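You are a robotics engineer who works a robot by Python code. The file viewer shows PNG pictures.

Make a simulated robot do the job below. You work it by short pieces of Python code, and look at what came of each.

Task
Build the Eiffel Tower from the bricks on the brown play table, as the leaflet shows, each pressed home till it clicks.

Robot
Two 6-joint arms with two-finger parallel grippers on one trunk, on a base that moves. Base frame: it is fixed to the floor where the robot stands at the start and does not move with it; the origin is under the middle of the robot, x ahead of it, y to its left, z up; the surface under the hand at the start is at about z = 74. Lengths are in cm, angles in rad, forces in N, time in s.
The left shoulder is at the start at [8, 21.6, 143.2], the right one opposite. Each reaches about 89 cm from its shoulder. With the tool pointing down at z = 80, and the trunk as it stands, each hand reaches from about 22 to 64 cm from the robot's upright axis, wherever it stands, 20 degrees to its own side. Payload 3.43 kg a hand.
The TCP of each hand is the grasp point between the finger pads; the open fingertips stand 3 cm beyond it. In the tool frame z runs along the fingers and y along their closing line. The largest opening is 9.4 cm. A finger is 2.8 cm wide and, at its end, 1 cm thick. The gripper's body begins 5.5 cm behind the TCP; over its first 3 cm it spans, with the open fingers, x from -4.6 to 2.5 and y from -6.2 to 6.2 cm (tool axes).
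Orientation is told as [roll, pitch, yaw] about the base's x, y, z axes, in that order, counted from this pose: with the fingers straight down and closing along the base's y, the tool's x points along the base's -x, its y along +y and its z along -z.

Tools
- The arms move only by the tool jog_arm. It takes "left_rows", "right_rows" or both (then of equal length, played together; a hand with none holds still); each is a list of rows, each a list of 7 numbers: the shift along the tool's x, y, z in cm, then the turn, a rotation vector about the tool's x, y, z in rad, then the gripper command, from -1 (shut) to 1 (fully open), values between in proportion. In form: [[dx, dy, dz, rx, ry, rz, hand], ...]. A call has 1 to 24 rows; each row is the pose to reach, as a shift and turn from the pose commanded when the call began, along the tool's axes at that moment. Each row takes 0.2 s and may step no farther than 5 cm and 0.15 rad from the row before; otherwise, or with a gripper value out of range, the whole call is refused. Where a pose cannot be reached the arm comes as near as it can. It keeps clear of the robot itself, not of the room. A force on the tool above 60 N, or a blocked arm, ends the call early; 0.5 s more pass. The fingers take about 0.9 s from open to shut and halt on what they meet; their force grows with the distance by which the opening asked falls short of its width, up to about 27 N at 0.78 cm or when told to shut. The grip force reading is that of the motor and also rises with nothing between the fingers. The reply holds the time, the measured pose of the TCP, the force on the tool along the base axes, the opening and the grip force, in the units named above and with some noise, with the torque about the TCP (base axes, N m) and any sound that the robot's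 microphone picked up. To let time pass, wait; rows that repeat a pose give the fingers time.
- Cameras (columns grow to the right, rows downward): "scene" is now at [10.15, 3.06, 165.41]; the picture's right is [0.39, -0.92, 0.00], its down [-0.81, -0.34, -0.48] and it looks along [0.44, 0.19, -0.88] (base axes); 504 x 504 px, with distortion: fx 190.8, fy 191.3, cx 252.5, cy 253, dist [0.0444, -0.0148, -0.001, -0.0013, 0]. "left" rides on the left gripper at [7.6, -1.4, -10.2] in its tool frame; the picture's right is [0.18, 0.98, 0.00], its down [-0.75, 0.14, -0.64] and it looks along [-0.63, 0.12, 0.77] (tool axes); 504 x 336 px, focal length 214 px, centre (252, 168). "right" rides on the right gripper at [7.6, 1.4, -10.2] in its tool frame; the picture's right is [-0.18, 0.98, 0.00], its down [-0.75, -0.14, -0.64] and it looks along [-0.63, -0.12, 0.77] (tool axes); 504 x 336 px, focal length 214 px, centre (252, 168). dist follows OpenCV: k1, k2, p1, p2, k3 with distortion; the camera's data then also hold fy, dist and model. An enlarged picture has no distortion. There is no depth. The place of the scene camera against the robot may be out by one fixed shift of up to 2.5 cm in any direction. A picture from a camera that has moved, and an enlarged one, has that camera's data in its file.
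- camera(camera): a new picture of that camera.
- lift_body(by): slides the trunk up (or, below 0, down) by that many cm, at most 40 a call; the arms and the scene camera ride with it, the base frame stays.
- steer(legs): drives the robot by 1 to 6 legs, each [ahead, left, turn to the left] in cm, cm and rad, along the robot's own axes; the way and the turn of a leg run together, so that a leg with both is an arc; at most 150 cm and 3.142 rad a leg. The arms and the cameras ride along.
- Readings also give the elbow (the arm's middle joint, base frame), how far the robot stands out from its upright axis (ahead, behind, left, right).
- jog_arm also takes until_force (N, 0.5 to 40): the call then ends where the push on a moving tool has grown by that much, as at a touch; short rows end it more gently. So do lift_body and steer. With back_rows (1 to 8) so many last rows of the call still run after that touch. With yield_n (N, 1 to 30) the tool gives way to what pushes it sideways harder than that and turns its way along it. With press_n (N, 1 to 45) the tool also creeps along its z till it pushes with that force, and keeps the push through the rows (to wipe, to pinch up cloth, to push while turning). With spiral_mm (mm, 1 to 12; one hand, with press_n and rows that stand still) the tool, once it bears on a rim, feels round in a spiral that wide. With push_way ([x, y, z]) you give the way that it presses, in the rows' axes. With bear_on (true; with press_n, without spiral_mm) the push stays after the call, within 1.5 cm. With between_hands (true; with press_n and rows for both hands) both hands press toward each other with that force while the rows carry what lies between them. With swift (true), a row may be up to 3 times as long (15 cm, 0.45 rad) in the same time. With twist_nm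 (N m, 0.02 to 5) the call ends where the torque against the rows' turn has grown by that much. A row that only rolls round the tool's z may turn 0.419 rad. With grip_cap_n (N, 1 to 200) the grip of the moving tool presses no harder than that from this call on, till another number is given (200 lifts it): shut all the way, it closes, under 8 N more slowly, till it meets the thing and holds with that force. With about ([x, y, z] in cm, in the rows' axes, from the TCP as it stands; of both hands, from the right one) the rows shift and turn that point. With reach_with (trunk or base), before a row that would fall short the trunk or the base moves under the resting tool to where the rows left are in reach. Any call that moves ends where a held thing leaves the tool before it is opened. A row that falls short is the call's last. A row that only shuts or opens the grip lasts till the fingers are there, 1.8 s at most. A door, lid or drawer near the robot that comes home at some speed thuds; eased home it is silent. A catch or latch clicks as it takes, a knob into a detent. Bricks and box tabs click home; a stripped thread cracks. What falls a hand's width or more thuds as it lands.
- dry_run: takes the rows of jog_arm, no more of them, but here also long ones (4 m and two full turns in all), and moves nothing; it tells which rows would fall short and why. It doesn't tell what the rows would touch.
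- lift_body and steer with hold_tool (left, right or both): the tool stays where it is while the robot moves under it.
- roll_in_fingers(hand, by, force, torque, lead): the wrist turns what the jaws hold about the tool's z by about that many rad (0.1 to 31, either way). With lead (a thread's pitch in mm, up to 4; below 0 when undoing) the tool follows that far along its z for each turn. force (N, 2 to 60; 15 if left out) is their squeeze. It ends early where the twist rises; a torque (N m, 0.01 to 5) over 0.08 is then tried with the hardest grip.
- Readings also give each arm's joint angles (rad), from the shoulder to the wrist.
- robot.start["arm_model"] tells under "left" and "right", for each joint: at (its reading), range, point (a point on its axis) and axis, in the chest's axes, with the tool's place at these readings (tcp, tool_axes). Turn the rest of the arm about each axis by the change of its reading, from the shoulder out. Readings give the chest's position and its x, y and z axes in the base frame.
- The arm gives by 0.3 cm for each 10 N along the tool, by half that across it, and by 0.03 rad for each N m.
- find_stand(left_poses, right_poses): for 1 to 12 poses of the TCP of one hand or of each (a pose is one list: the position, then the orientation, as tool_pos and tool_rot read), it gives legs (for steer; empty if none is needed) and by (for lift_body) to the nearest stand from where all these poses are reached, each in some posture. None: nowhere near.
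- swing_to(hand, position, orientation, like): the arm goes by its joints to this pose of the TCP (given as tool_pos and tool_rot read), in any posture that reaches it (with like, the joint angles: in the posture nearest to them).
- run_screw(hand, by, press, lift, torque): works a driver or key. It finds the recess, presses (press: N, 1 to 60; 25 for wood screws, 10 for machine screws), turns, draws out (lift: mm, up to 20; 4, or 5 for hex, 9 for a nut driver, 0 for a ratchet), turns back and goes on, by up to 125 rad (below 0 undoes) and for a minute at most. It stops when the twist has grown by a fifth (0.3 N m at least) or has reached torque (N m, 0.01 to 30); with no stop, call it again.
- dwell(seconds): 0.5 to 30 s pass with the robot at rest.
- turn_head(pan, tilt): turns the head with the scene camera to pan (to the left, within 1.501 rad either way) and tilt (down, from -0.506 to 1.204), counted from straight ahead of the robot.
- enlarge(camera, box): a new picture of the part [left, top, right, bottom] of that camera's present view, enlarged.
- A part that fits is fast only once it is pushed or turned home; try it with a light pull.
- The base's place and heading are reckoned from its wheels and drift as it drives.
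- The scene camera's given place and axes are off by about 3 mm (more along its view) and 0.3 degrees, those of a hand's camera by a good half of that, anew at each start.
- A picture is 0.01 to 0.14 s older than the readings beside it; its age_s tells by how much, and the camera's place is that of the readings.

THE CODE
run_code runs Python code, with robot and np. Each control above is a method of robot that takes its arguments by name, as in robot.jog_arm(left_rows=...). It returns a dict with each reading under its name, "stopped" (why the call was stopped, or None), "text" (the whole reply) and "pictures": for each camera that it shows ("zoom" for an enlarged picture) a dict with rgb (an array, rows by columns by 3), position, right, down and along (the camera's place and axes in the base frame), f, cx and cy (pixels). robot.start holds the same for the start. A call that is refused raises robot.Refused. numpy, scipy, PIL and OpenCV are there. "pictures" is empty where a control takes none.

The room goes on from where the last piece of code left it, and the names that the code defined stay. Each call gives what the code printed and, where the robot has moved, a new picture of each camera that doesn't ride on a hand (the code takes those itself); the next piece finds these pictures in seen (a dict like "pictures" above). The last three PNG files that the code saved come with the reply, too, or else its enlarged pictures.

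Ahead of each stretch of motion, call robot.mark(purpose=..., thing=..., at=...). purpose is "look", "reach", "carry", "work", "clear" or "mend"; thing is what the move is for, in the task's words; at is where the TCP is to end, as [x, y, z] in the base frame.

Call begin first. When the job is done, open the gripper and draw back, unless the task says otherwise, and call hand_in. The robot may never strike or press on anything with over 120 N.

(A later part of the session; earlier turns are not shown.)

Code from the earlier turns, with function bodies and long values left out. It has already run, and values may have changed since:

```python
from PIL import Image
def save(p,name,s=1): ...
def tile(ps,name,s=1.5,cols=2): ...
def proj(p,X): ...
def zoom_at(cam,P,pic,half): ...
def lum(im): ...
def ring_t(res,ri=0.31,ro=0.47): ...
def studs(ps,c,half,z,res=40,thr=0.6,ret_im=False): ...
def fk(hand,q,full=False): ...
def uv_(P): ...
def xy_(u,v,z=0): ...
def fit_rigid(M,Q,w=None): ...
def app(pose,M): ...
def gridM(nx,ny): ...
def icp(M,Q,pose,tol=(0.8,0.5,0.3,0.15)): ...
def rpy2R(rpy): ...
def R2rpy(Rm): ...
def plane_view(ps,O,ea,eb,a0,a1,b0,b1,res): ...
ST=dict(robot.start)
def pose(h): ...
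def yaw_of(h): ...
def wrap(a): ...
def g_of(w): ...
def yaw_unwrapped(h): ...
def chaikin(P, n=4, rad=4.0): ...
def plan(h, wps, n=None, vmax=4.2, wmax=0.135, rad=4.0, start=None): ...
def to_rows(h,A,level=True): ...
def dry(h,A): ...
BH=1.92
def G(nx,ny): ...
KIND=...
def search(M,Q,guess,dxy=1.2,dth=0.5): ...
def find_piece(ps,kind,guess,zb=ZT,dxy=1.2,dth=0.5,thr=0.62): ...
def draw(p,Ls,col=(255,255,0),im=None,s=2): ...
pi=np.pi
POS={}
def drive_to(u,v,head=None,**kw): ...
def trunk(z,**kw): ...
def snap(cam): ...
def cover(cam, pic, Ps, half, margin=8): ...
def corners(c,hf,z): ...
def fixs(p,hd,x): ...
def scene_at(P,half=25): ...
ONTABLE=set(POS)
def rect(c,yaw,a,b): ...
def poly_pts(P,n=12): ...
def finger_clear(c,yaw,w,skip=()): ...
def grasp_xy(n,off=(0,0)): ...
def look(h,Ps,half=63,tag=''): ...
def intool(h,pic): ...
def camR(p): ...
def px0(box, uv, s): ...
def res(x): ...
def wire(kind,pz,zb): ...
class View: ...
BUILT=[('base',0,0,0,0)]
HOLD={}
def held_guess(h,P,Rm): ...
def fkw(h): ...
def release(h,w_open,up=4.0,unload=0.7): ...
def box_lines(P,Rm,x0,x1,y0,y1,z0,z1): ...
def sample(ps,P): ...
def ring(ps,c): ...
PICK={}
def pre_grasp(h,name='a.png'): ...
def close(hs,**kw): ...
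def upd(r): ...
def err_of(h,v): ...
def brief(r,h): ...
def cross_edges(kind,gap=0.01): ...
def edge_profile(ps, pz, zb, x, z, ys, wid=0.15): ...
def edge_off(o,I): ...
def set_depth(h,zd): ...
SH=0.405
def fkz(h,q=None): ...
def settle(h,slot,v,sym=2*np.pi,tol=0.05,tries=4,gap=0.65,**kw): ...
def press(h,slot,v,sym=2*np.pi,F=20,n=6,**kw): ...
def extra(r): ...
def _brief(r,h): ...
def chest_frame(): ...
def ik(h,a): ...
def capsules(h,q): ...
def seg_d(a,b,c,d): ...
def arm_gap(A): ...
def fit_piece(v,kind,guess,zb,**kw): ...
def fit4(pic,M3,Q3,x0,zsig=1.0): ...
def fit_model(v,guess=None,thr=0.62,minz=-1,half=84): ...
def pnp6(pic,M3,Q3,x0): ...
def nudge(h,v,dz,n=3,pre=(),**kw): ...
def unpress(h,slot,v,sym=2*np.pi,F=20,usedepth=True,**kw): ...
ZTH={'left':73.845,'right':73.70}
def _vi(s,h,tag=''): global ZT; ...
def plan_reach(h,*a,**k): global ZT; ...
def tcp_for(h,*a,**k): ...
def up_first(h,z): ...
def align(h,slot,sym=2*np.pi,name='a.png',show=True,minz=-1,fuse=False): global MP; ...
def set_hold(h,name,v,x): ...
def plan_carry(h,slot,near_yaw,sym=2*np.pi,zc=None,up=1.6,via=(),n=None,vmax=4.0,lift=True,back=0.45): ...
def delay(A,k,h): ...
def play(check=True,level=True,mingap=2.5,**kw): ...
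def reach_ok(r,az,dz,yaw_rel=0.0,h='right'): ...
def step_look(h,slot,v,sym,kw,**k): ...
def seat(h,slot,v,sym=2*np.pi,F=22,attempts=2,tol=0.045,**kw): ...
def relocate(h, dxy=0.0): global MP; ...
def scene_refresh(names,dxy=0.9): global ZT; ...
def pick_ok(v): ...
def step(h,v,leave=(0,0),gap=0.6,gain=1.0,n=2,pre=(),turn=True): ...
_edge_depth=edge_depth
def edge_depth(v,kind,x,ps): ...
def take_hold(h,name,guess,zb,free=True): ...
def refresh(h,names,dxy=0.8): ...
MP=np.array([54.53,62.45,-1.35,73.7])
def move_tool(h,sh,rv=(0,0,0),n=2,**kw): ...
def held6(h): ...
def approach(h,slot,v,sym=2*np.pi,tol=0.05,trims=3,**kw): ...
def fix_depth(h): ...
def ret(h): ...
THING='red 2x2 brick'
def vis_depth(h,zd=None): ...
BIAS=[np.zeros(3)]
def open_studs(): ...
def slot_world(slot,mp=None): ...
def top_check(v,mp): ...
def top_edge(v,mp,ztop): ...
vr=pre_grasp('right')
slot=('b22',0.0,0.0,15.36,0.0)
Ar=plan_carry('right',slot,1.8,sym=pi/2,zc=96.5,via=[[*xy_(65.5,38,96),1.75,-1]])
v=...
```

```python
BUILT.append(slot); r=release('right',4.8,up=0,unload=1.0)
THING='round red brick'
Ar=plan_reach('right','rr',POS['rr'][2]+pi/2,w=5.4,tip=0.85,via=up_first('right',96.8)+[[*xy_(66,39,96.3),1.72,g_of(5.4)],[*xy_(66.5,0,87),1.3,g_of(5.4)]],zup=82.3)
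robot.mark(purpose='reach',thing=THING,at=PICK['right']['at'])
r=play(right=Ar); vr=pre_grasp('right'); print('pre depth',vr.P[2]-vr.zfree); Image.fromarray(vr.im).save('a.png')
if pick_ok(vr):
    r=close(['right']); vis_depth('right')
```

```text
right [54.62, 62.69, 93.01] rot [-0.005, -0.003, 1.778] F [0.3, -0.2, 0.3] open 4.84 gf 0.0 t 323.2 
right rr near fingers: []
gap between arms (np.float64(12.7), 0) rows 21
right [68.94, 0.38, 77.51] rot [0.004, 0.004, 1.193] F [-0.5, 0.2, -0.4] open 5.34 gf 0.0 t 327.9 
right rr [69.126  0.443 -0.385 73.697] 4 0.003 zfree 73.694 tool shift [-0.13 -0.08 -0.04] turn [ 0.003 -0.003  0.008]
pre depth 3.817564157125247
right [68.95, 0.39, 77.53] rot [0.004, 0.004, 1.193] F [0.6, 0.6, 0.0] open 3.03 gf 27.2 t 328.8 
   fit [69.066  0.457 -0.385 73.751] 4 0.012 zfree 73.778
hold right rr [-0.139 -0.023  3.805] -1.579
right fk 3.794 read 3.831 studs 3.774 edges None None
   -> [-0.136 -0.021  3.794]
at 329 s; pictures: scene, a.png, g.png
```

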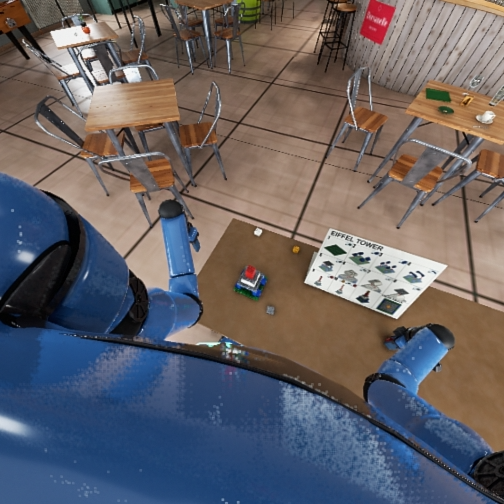

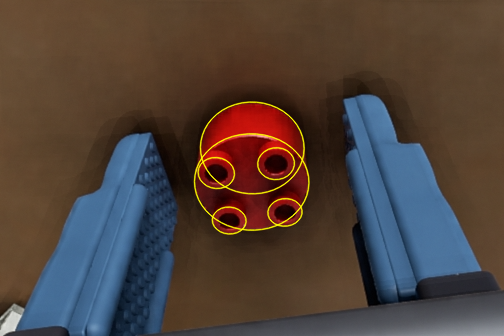

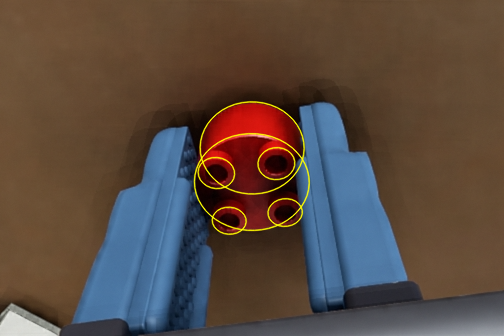

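```python
set_depth('right',3.805)
slot=('r22',0.0,0.0,17.28,0.0)
Ar=plan_carry('right',slot,1.8,sym=pi/2,zc=98.3,via=[[*xy_(66,41,97.6),1.72,-1]])
robot.mark(purpose='carry',thing=THING,at=HOLD['right']['at'])
r=play(right=Ar)
v=align('right',slot,sym=pi/2,fuse=True,minz=5); top_edge(v,MP,17.28)
if np.hypot(*v.d[:2])<1.3: v=seat('right',slot,v,sym=pi/2,F=22,minz=5)
```

```text
to [54.55 62.55 96.38  1.79] via z 98.3
gap between arms (np.float64(13.3), 19) rows 20
right [54.99, 62.05, 96.25] rot [-0.004, 0.003, 1.789] F [-0.9, -0.3, -0.1] open 3.03 gf 27.2 t 333.3 
held [-0.157, -0.001, 3.805] -1.581 4 0.016 depths [3.79, 3.83, 3.73] None | model [54.57, 62.73, -1.36, 73.7] 19 0.013 | tilt [-0.006  0.002] | TO GO [-0.404, 0.462, 0.002, -1.473]
   near top edge of the column [6.0000e-03 1.2116e+01]
held [-0.161, -0.002, 3.804] -1.573 4 0.015 depths [3.79, 3.83, 3.75] None | model [54.5, 62.79, -1.36, 73.66] 19 0.014 | tilt [-0.005  0.003] | TO GO [-0.004, 0.319, -0.006, -1.066]
held [-0.155, -0.002, 3.804] -1.575 4 0.018 depths [3.78, 3.83, 3.77] None | model [54.47, 62.78, -1.36, 73.7] 18 0.012 | tilt [-0.006  0.001] | TO GO [-0.02, 0.057, -0.004, -0.668]
held [-0.157, -0.001, 3.804] -1.574 4 0.016 depths [3.78, 3.83, 3.74] None | model [54.47, 62.73, -1.36, 73.68] 18 0.012 | tilt [-0.006  0.001] | TO GO [-0.025, 0.018, -0.005, -0.688]
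right [54.66, 62.54, 94.67] rot [-0.006, -0.001, 1.787] F [1.2, -3.8, 22.9] open 3.03 gf 27.3 t 336.7 
   >> heard: click
held [-0.152, -0.002, 3.804] -1.576 4 0.019 depths [3.78, 3.83, 3.76] None | model [54.65, 62.63, -1.36, 73.68] 18 0.014 | tilt [-0.008 -0.002] | TO GO [0.008, -0.045, 0.001, 0.077]
CLICK
at 337 s; pictures: scene, a.png
```

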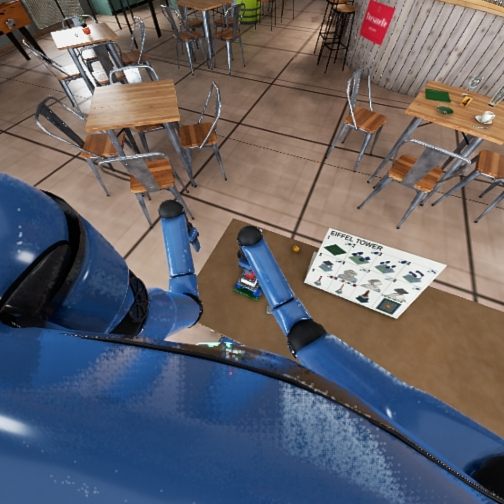

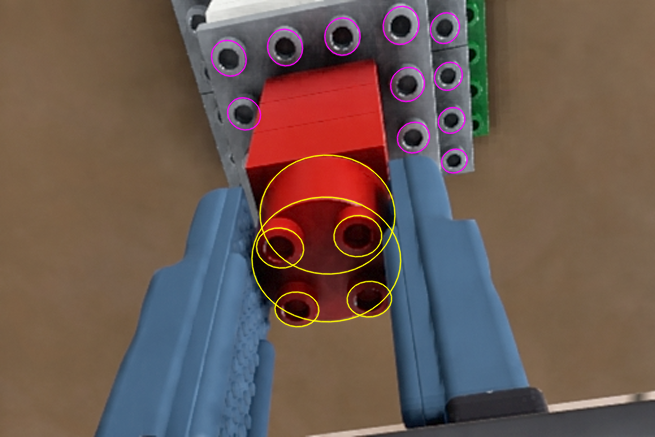

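```python
BUILT.append(slot); r=release('right',4.8,up=0,unload=1.0)
THING='grey 2x2 plate'
def tower_gap(h,A):
    tw=[]
    for k,X,Y,zb,yw in BUILT:
        K=KIND[k]; P=poly_pts(rect((X,Y),yw,K['n'][0]*.8,K['n'][1]*.8),5)
        tw.append(np.c_[app(MP[:3],P),np.full(len(P),ZTH['left']+zb+K['h']+SH)])
    tw=np.concatenate(tw); best=99
    for a in A:
        for p0,p1,rad in capsules(h,ik(h,a))[:5]:
            t=np.linspace(0,1,20)[:,None]; best=min(best,np.linalg.norm((p0+t*(p1-p0))[:,None]-tw[None],axis=2).min()-rad)
    return round(best,1)
Ar=plan_reach('right','p22',POS['p22'][2]+pi/2,w=5.2,tip=0.38,hover=0.5,via=up_first('right',98.4)+[[*xy_(65,39.5,97.6),1.9,g_of(5.2)],[*xy_(59.6,35.4,92),2.0,g_of(5.2)]],zup=82.3)
print('tower gap',tower_gap('right',Ar))
robot.mark(purpose='reach',thing=THING,at=PICK['right']['at'])
r=play(right=Ar); vr=pre_grasp('right'); print('pre depth',vr.P[2]-vr.zfree); Image.fromarray(vr.im).save('a.png')
```

```text
right [54.69, 62.57, 94.65] rot [-0.006, 0.002, 1.788] F [0.3, 0.0, 0.1] open 4.85 gf 0.0 t 337.8 
right p22 near fingers: []
tower gap 5.6
gap between arms (np.float64(12.8), 0) rows 11
right [49.51, 47.71, 77.72] rot [0.003, 0.002, 2.023] F [-0.5, 0.4, 0.7] open 5.15 gf 0.2 t 340.5 
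right p22 [49.653 47.874  0.451 73.741] 4 0.006 zfree 73.774 tool shift [-0.08 -0.23  0.59] turn [ 0.003 -0.002  0.001]
pre depth 3.937236865404657
at 340 s; pictures: scene, a.png
```

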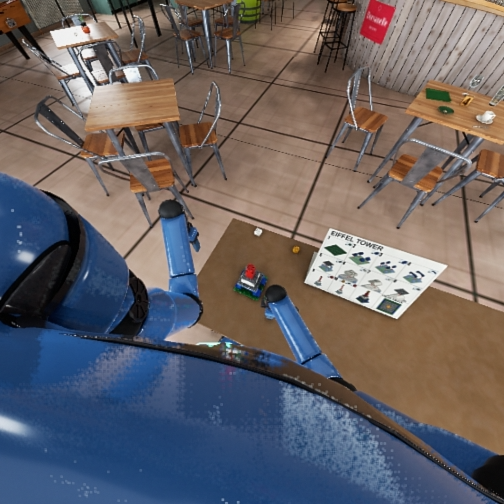

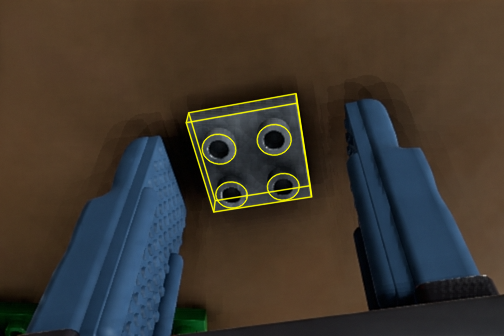

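```python
move_tool('right',vr.sh,vr.rv); vr=pre_grasp('right'); print('depth',vr.P[2]-vr.x[3],vr.P[2]-vr.zfree)
if 3.24<vr.P[2]-vr.x[3]<3.5:
    vr.sh*=0; vr.rv*=0
    r=close(['right']); vis_depth('right')
```

```text
right [49.7, 47.83, 77.16] rot [0.006, -0.007, 2.021] F [0.5, 0.2, -0.2] open 5.15 gf 0.1 t 341.1 
right p22 [49.752 47.878  0.449 73.688] 4 0.005 zfree 73.679 tool shift [ 0.04 -0.07  0.04] turn [0.005 0.007 0.002]
depth 3.422146761070991 3.431217098502401
right [49.67, 47.95, 77.13] rot [0.006, -0.007, 2.021] F [0.0, 1.4, 0.5] open 3.07 gf 27.5 t 342.1 
   fit [49.705 47.954  0.452 73.671] 4 0.01 zfree 73.703
hold right p22 [ 0.097 -0.011  3.344] -1.571
right fk 3.339 read 3.355 studs 3.354 edges 3.3566174854529525 9.021495
   -> [ 0.091 -0.008  3.355]
at 342 s; pictures: scene, g.png
```

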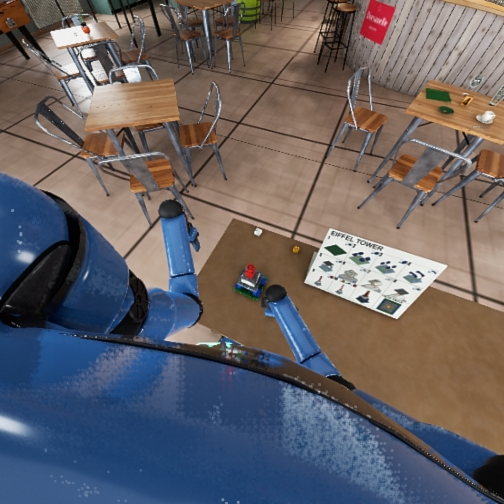

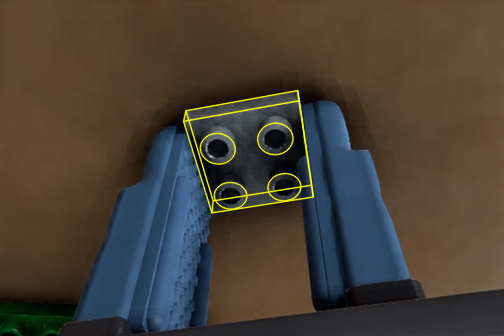

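```python
slot=('p22',0.0,0.0,19.2,0.0)
Ar=plan_carry('right',slot,1.8,sym=pi/2,zc=99.5,via=[[*xy_(59.8,35.6,92.5),2.0,-1],[*xy_(65,41.5,98.4),1.85,-1]],vmax=3.6)
print('tower gap',tower_gap('right',Ar))
robot.mark(purpose='carry',thing=THING,at=HOLD['right']['at'])
r=play(right=Ar)
v=align('right',slot,sym=pi/2,fuse=True,minz=5)
if np.hypot(*v.d[:2])<1.3: v=seat('right',slot,v,sym=pi/2,F=22,minz=5)
```

```text
to [54.62 62.74 97.85  1.78] via z 99.5
tower gap 5.7
gap between arms (np.float64(13.2), 11) rows 12
right [54.49, 61.81, 97.81] rot [-0.007, -0.002, 1.785] F [1.2, -1.1, -0.1] open 3.07 gf 27.5 t 344.9 
held [0.09, 0.001, 3.355] -1.57 4 0.013 depths [3.35, 3.35, 3.37, 3.41] [-0.005 -0.018] | model [54.52, 62.64, -1.36, 73.6] 19 0.009 | tilt [-0.009 -0.002] | TO GO [-0.104, 0.821, -0.004, -1.63]
held [0.086, -0.002, 3.355] -1.57 4 0.01 depths [3.35, 3.35, 3.39, 3.42] [-0.006 -0.024] | model [54.6, 62.78, -1.36, 73.66] 19 0.012 | tilt [-0.003  0.001] | TO GO [-0.051, 0.326, -0.003, -0.952]
held [0.086, -0.001, 3.355] -1.571 4 0.011 depths [3.35, 3.35, 3.37, 3.42] [-0.007 -0.024] | model [54.62, 62.62, -1.36, 73.63] 19 0.011 | tilt [-0.003  0.001] | TO GO [0.022, -0.064, -0.003, -0.69]
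held [0.081, -0.005, 3.355] -1.571 4 0.011 depths [3.33, 3.35, 3.39, 3.44] [-0.009 -0.03 ] | model [54.59, 62.76, -1.36, 73.72] 19 0.013 | tilt [0.006 0.006] | TO GO [-0.02, -0.054, -0.003, -0.641]
held [0.081, -0.005, 3.355] -1.571 4 0.011 depths [3.33, 3.35, 3.41, 3.44] [-0.009 -0.03 ] | model [54.64, 62.61, -1.36, 73.71] 19 0.014 | tilt [0.006 0.006] | TO GO [0.002, -0.038, -0.003, -0.666]
right [54.5, 62.85, 96.24] rot [0.002, -0.004, 1.786] F [-1.5, -2.9, 21.3] open 3.07 gf 27.1 t 349.3 
   >> heard: click
held [0.091, -0.003, 3.355] -1.571 4 0.011 depths [3.33, 3.35, 3.35, 3.39] [-0.006 -0.017] | model [54.55, 62.71, -1.36, 73.69] 19 0.015 | tilt [ 0.001 -0.005] | TO GO [0.023, -0.051, -0.002, 0.019]
CLICK
at 349 s; pictures: scene, a.png
```

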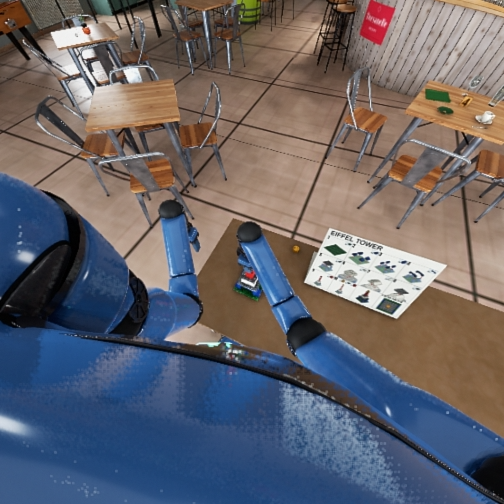

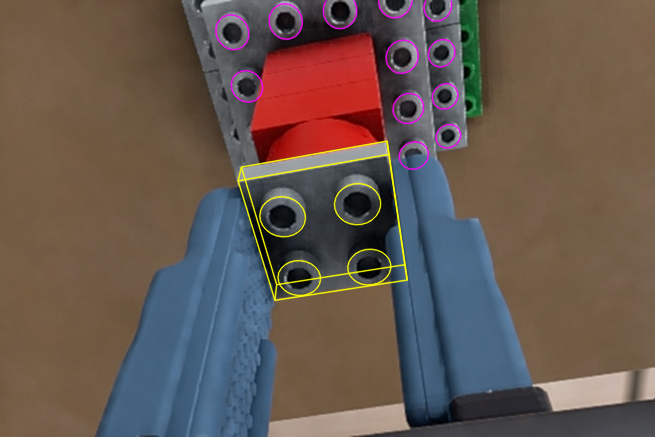

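```python
BUILT.append(slot); r=release('right',4.8,up=0,unload=1.0)
THING='round orange brick'
Ar=plan('right',up_first('right',99.6)+[[*xy_(67,40,98.6),1.7,g_of(6)],[*xy_(66,22,95.5),1.2,g_of(8)],[*xy_(65,0,95.5),0.6,1],[*xy_(65,-28,100.5),0.1,1]],rad=4,vmax=4)
Al=plan_reach('left','or',POS['or'][2],w=5.4,tip=0.8,hover=21.2,zup=99.3,via=[[*xy_(86,60,99),0.25,g_of(5.4)]])
Al=delay(Al,6,'left')
cz=ST['chest position'][2]; print('tower gaps',tower_gap('left',Al),tower_gap('right',Ar))
keep=list(ST['chest position']); ST['chest position']=[keep[0],keep[1],125.0]; print('low trunk',tower_gap('left',[np.r_[Al[-1][:2],77.6,Al[-1][3:]]]),np.round(ik('left',np.r_[Al[-1][:2],77.6,Al[-1][3:]]),2)); ST['chest position']=keep
robot.mark(purpose='reach',thing=THING,at=PICK['left']['at'])
r=play(left=Al,right=Ar)
```

```text
right [54.66, 62.75, 96.15] rot [0.003, 0.0, 1.784] F [-0.1, 0.4, 1.0] open 4.73 gf 0.1 t 350.4 
left or near fingers: []
tower gaps 15.8 7.4
low trunk 6.5 [-0.3   0.92  0.    0.52  0.   -1.44  0.2 ]
gap between arms (np.float64(13.1), 0) rows 22
Traceback (most recent call last):
  File "code108", line 10, in <module>
    r=play(left=Al,right=Ar)
  File "code56", line 7, in play
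    if check and 'every row is in reach' not in t: raise RuntimeError(t)
                                                   ^^^^^^^^^^^^^^^^^^^^^
RuntimeError: right hand would fall short: row 17, 18, 19 (row 17: joint 5 at its end (1 is at the shoulder); short by 4.1 cm and 0.07 rad; another posture of the arm reaches the last pose; with reach_with the robot looks for a place from which the rows are in reach)
at 350 s; pictures: scene
```

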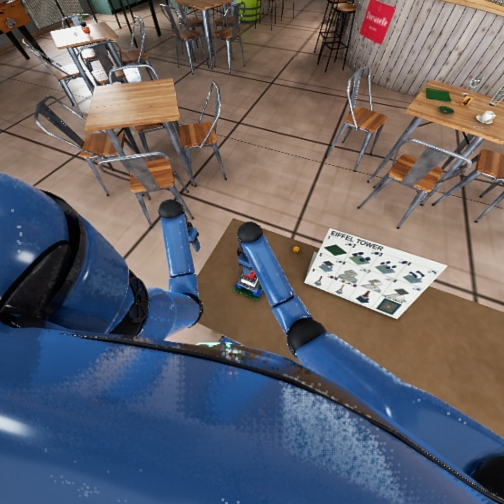

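```python
Ar=plan('right',up_first('right',99.6)+[[*xy_(67,40,98.2),1.7,g_of(6)],[*xy_(66,26,95.5),1.3,g_of(8)],[*xy_(66,-10,95.5),0.5,1],[*xy_(66.5,-21,97.2),0.25,1],[*xy_(68,-32,101),0.1,1]],rad=4,vmax=4)
r=play(left=Al,right=Ar)
r=trunk(125.2)
vl=pre_grasp('left'); Image.fromarray(vl.im).save('a.png')
```

```text
gap between arms (np.float64(13.1), 0) rows 24
left [84.56, 54.68, 98.92] rot [0.005, -0.006, 0.137] F [0.3, -0.6, -0.1] open 5.35 gf 0.1 t 355.7 
right [73.56, -15.78, 101.2] rot [0.002, 0.003, 0.102] F [0.0, -0.5, -0.7] open 9.36 gf 0.0 t 355.7 
chest [19.5, 36.49, 125.38] None [84.6, 54.68, 80.74] [73.58, -15.62, 83.18]
left or [84.335 54.689  0.128 73.846] 4 0.003 zfree 73.846 tool shift [ 0.29 -0.03  3.  ] turn [0.005 0.006 0.01 ]
at 358 s; pictures: scene, a.png
```

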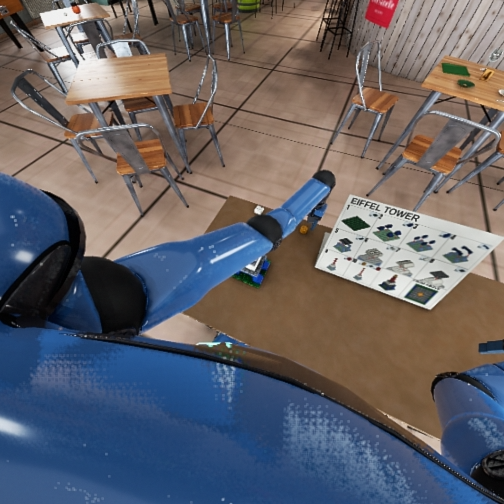

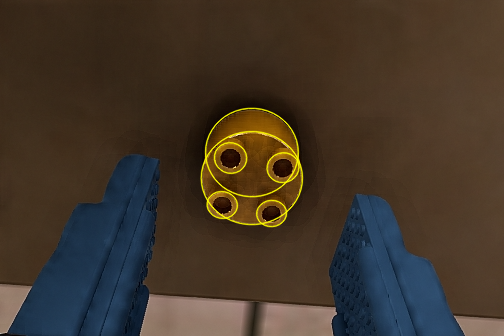

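```python
def round_depth(v,x,ps):
    pz=np.array([x[0],x[1],v.rpy[2]]); o=np.arange(-0.13,0.13,0.004); pts=[]; R_=1.567
    for sg,zz in ((-1,0.0),(1,BH)):
        t=np.linspace(-0.3,0.3,50); P=np.stack(np.broadcast_arrays(sg*R_*np.cos(t)[:,None]+o[None,:],R_*np.sin(t)[:,None],zz+x[3]),-1)
        e,gq=edge_off(o,sample(ps,app(pz,P))); pts.append((sg*R_+e,zz,gq))
    cam=app(np.array([0,0,-pz[2]]),(v.pic['position'][:2]-pz[:2])[None])[0][0]; hz=v.pic['position'][2]-x[3]
    s0=(pts[0][0]-cam)/(hz-pts[0][1]); s1=(pts[1][0]-cam)/(hz-pts[1][1]); v.edges=np.round([pts[0][0]+R_,pts[1][0]-R_],3)
    return (2*R_-(pts[1][0]-pts[0][0]))/(s1-s0),min(pts[0][2],pts[1][2])
def edge_depth(v,kind,x,ps): return round_depth(v,x,ps) if KIND[kind].get('round') else (None if kind=='arch' else _edge_depth(v,kind,x,ps))
t=robot.dry_run(left_rows=[[float(a) for a in np.r_[vl.sh+[0,0,0.3],vl.rv,0]]])['text']; print(t)
if 'every row' in t:
    move_tool('left',vl.sh,vl.rv,n=3); vl=pre_grasp('left'); print('pre depth',vl.P[2]-vl.zfree)
    if pick_ok(vl):
        r=close(['left']); vis_depth('left')
```

```text
every row is in reach
left [84.26, 54.62, 77.77] rot [-0.003, -0.001, 0.124] F [-0.1, -0.8, -0.6] open 5.35 gf 0.1 t 359.7 
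left or [84.291 54.746  0.129 73.9  ] 4 0.007 zfree 73.937 tool shift [-0.06  0.03  0.04] turn [-0.003  0.001 -0.005]
pre depth 3.7993843494567017
left [84.19, 54.57, 77.76] rot [-0.002, -0.001, 0.124] F [-0.2, -0.3, -1.3] open 3.04 gf 26.5 t 360.8 
   fit [84.245 54.593  0.13  73.947] 4 0.015 zfree 74.001
hold left or [ 1.700e-02 -2.000e-03  3.729e+00] 0.005
left fk 3.664 read 3.881 studs 3.745 edges 3.7929624826375217 15.81926
   -> [-2.500e-02  3.000e-03  3.793e+00]
at 361 s; pictures: scene, g.png
```

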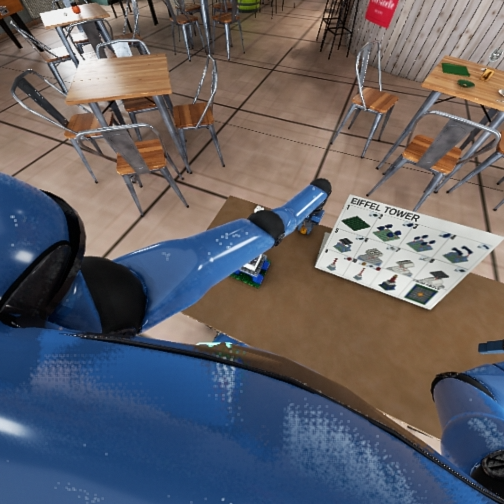

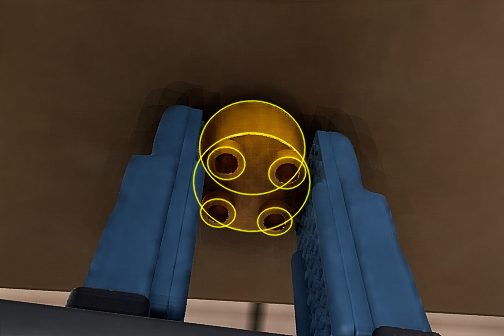

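```python
set_depth('left',3.78); BIAS[0]=np.zeros(3); slot=('r22',0.0,0.0,19.84,0.0)
robot.mark(purpose='carry',thing=THING,at=tcp_for('left',slot,0,0.22,pi/2)[:3].round(2).tolist())
r=trunk(149.7)
T=tcp_for('left',slot,4.3,0.22,pi/2); a=ret('left'); print(T)
Al=plan('left',[[*(T[:2]-a*0.3),T[2],T[3],-1]],vmax=3.5)
r=play(left=Al)
v=align('left',slot,sym=pi/2,fuse=True,minz=5); top_check(v,MP); top_edge(v,MP,19.84)
```

```text
chest [19.51, 36.49, 149.36] None [84.33, 54.73, 101.92] [73.6, -15.6, 107.27]
[ 54.53037944  62.70144654 101.765        0.20806687]
gap between arms (np.float64(29.9), 0) rows 11
left [54.19, 63.04, 101.84] rot [0.0, -0.005, 0.204] F [0.1, 0.5, -0.5] open 3.04 gf 27.1 t 367.1 
held [-0.009, -0.001, 3.78] 0.003 4 0.019 depths [3.66, 3.88, 3.71, 3.85] [ 0.023 -0.001] | model [54.82, 62.7, -1.36, 73.89] 24 0.013 | tilt [ 0.001 -0.005] | TO GO [0.583, -0.37, 0.007, -4.274]
   top stud [-0.061  0.032] 0.91 (array([-0.064,  0.03 ]), array([0.297, 0.003]))
   top stud [-0.053  0.031] 0.91 (array([-0.057,  0.028]), array([0.299, 0.003]))
   six-axis fit: top shift [-0.049 -0.017 -0.001] tilt [ 0.0014 -0.0042] [0.0007 0.0006]
   near top edge of the column [-0.027 19.493]
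at 367 s; pictures: scene, a.png
```

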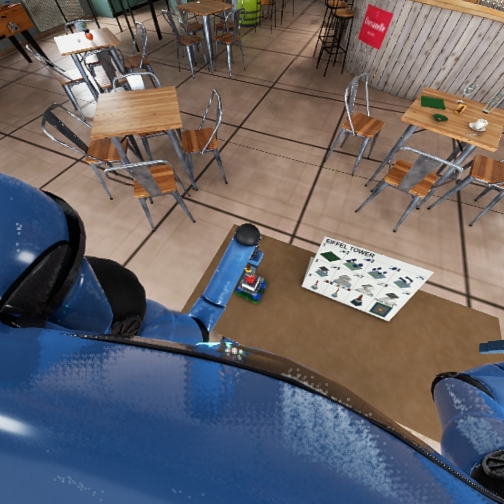

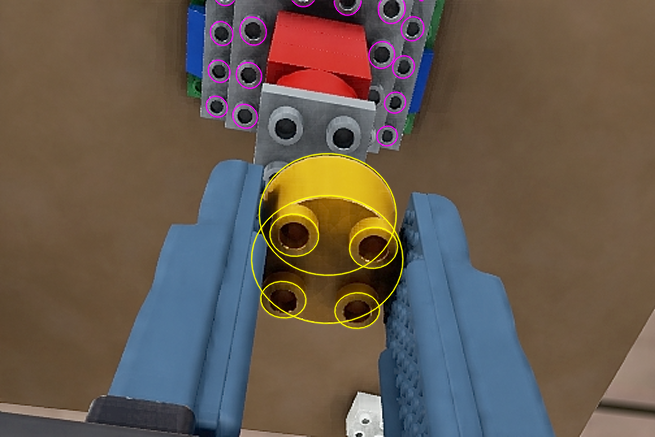

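```python
BIAS[0]=np.array([-0.05,0.025,0])
v=align('left',slot,sym=pi/2,fuse=True,minz=5,show=False)
v=seat('left',slot,v,sym=pi/2,F=22,minz=5)
```

```text
held [-0.008, -0.001, 3.78] 0.002 4 0.021 depths [3.66, 3.88, 3.7, 3.85] [0.024 0.002] | model [54.82, 62.7, -1.36, 73.9] 24 0.013 | tilt [ 0.001 -0.005] | TO GO [0.531, -0.344, 0.008, -4.267]
held [-0.018, -0.001, 3.779] 0.001 4 0.015 depths [3.66, 3.88, 3.73, 3.84] [ 0.017 -0.005] | model [54.72, 62.73, -1.36, 73.91] 24 0.015 | tilt [ 0.002 -0.   ] | TO GO [0.265, -0.043, 0.0, -0.981]
held [-0.016, -0.001, 3.779] 0.005 4 0.018 depths [3.66, 3.88, 3.73, 3.85] [ 0.017 -0.006] | model [54.73, 62.68, -1.36, 73.86] 22 0.014 | tilt [ 0.002 -0.001] | TO GO [-0.081, -0.058, -0.004, -0.723]
held [-0.016, -0.002, 3.779] 0.007 4 0.018 depths [3.66, 3.88, 3.73, 3.84] [ 0.017 -0.004] | model [54.72, 62.69, -1.36, 73.88] 23 0.013 | tilt [ 0.002 -0.001] | TO GO [-0.106, -0.055, -0.006, -0.695]
held [-0.015, -0.002, 3.779] 0.003 4 0.019 depths [3.66, 3.88, 3.72, 3.85] [ 0.018 -0.005] | model [54.73, 62.69, -1.36, 73.93] 22 0.013 | tilt [ 0.002 -0.002] | TO GO [-0.003, 0.025, -0.002, -0.66]
left [54.64, 62.77, 97.38] rot [0.0, -0.006, 0.213] F [-2.5, 1.8, 23.8] open 3.04 gf 27.1 t 371.6 
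   >> heard: click
held [-0.008, 0.001, 3.779] 0.002 4 0.021 depths [3.66, 3.88, 3.73, 3.85] [0.026 0.004] | model [54.73, 62.72, -1.36, 73.86] 19 0.01 | tilt [ 0.002 -0.006] | TO GO [-0.028, 0.007, 0.001, 0.076]
CLICK
at 372 s; pictures: scene, a.png
```

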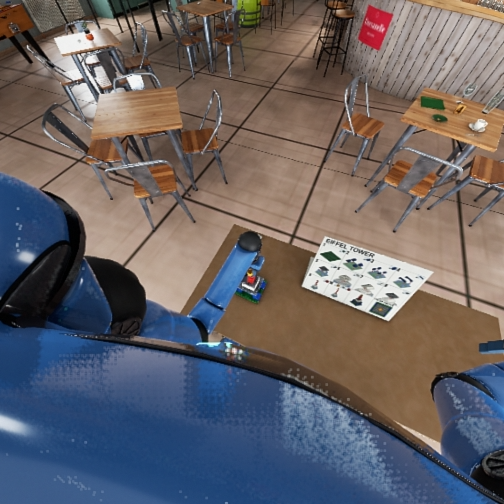

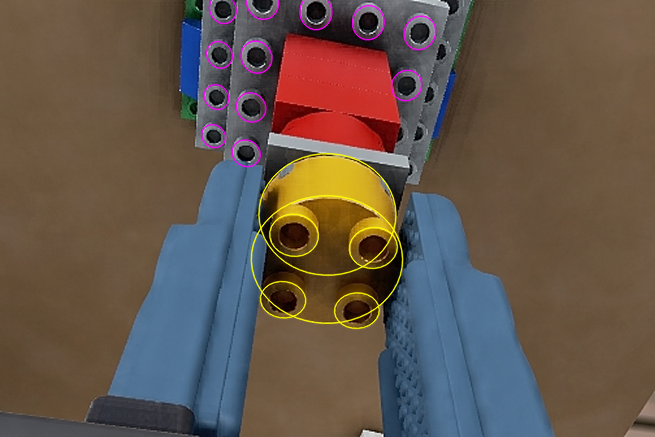

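```python
BUILT.append(slot); BIAS[0]=np.zeros(3); r=release('left',6.0,up=0,unload=1.0)
W_=xy_(66,74,101.6)
Al=plan('left',up_first('left',101.8)+[[*W_,0.45,1]],rad=2.0,vmax=3.5)
robot.mark(purpose='clear',thing='Eiffel Tower',at=W_.round(1).tolist())
r=play(left=Al)
z=scene_at([MP[0],MP[1],84],24); Ls=sum([[l for l in wire(b[0],slot_world(b)[:3],slot_world(b)[3]) if len(l)!=25] for b in BUILT],[])
z2=scene_at(xy_(80.5,-1,78.3),21)
tile([z,z2],'a.png',1.4)
L=snap('left'); save(L,'b.png',2); print(len(BUILT)-1,ONTABLE)
zz=scene_at([POS['wx'][0],POS['wx'][1],76]); print(find_piece(zz,'b22',POS['wx']+[0.33,-0.1,0],zb=74.045),POS['wx'])
```

```text
left [54.55, 62.71, 97.59] rot [-0.002, 0.004, 0.213] F [0.3, 0.4, 0.3] open 6.02 gf 0.1 t 372.7 
gap between arms (np.float64(31.1), 0) rows 11
left [47.51, 86.98, 101.3] rot [-0.006, -0.003, 0.452] F [-0.1, -0.5, 0.8] open 9.24 gf 0.1 t 375.3 
23 {'wx'}
(array([81.16337166, 77.58500216,  0.09633169]), 4, 0.007086189706742382) [81.00767653 77.63564425  0.0993003 ]
at 375 s; pictures: scene, a.png, b.png
```

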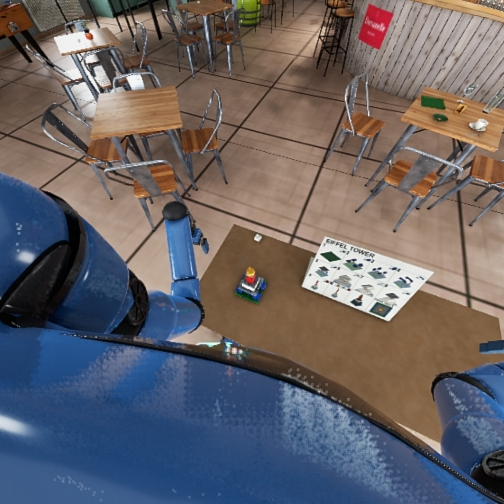

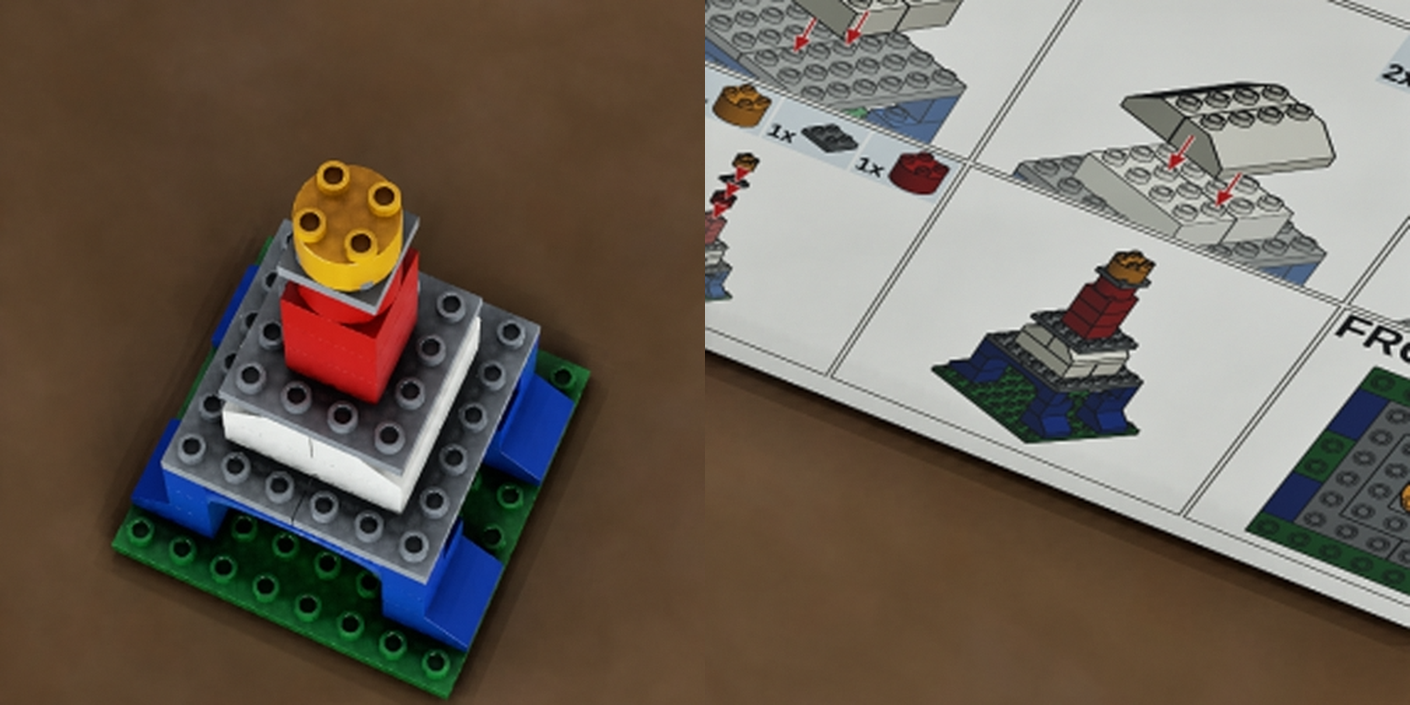

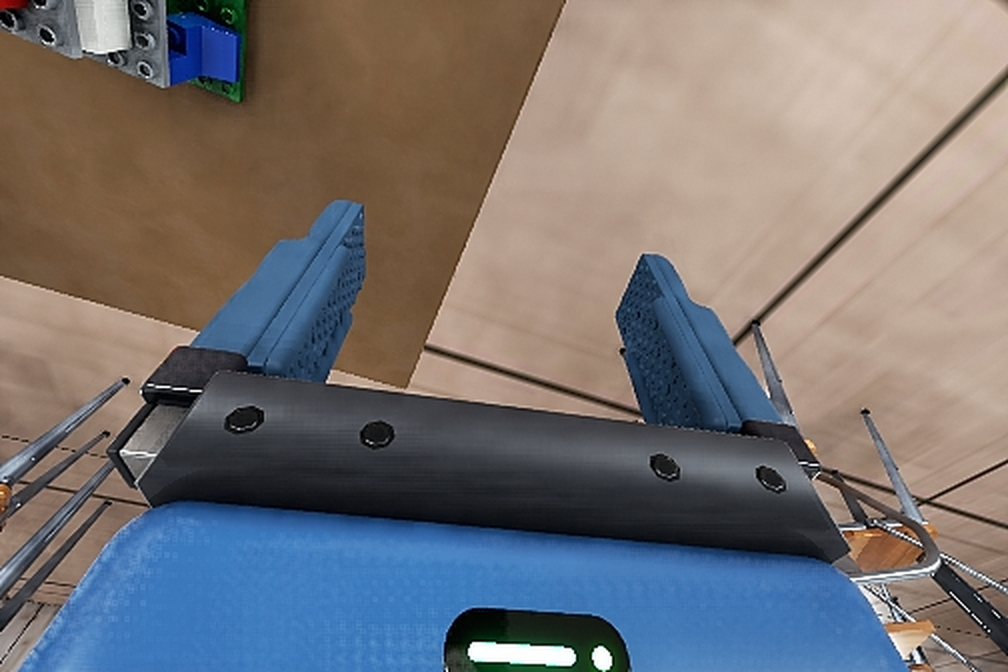

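Request:
hand_in()

```text
Handed in.
```

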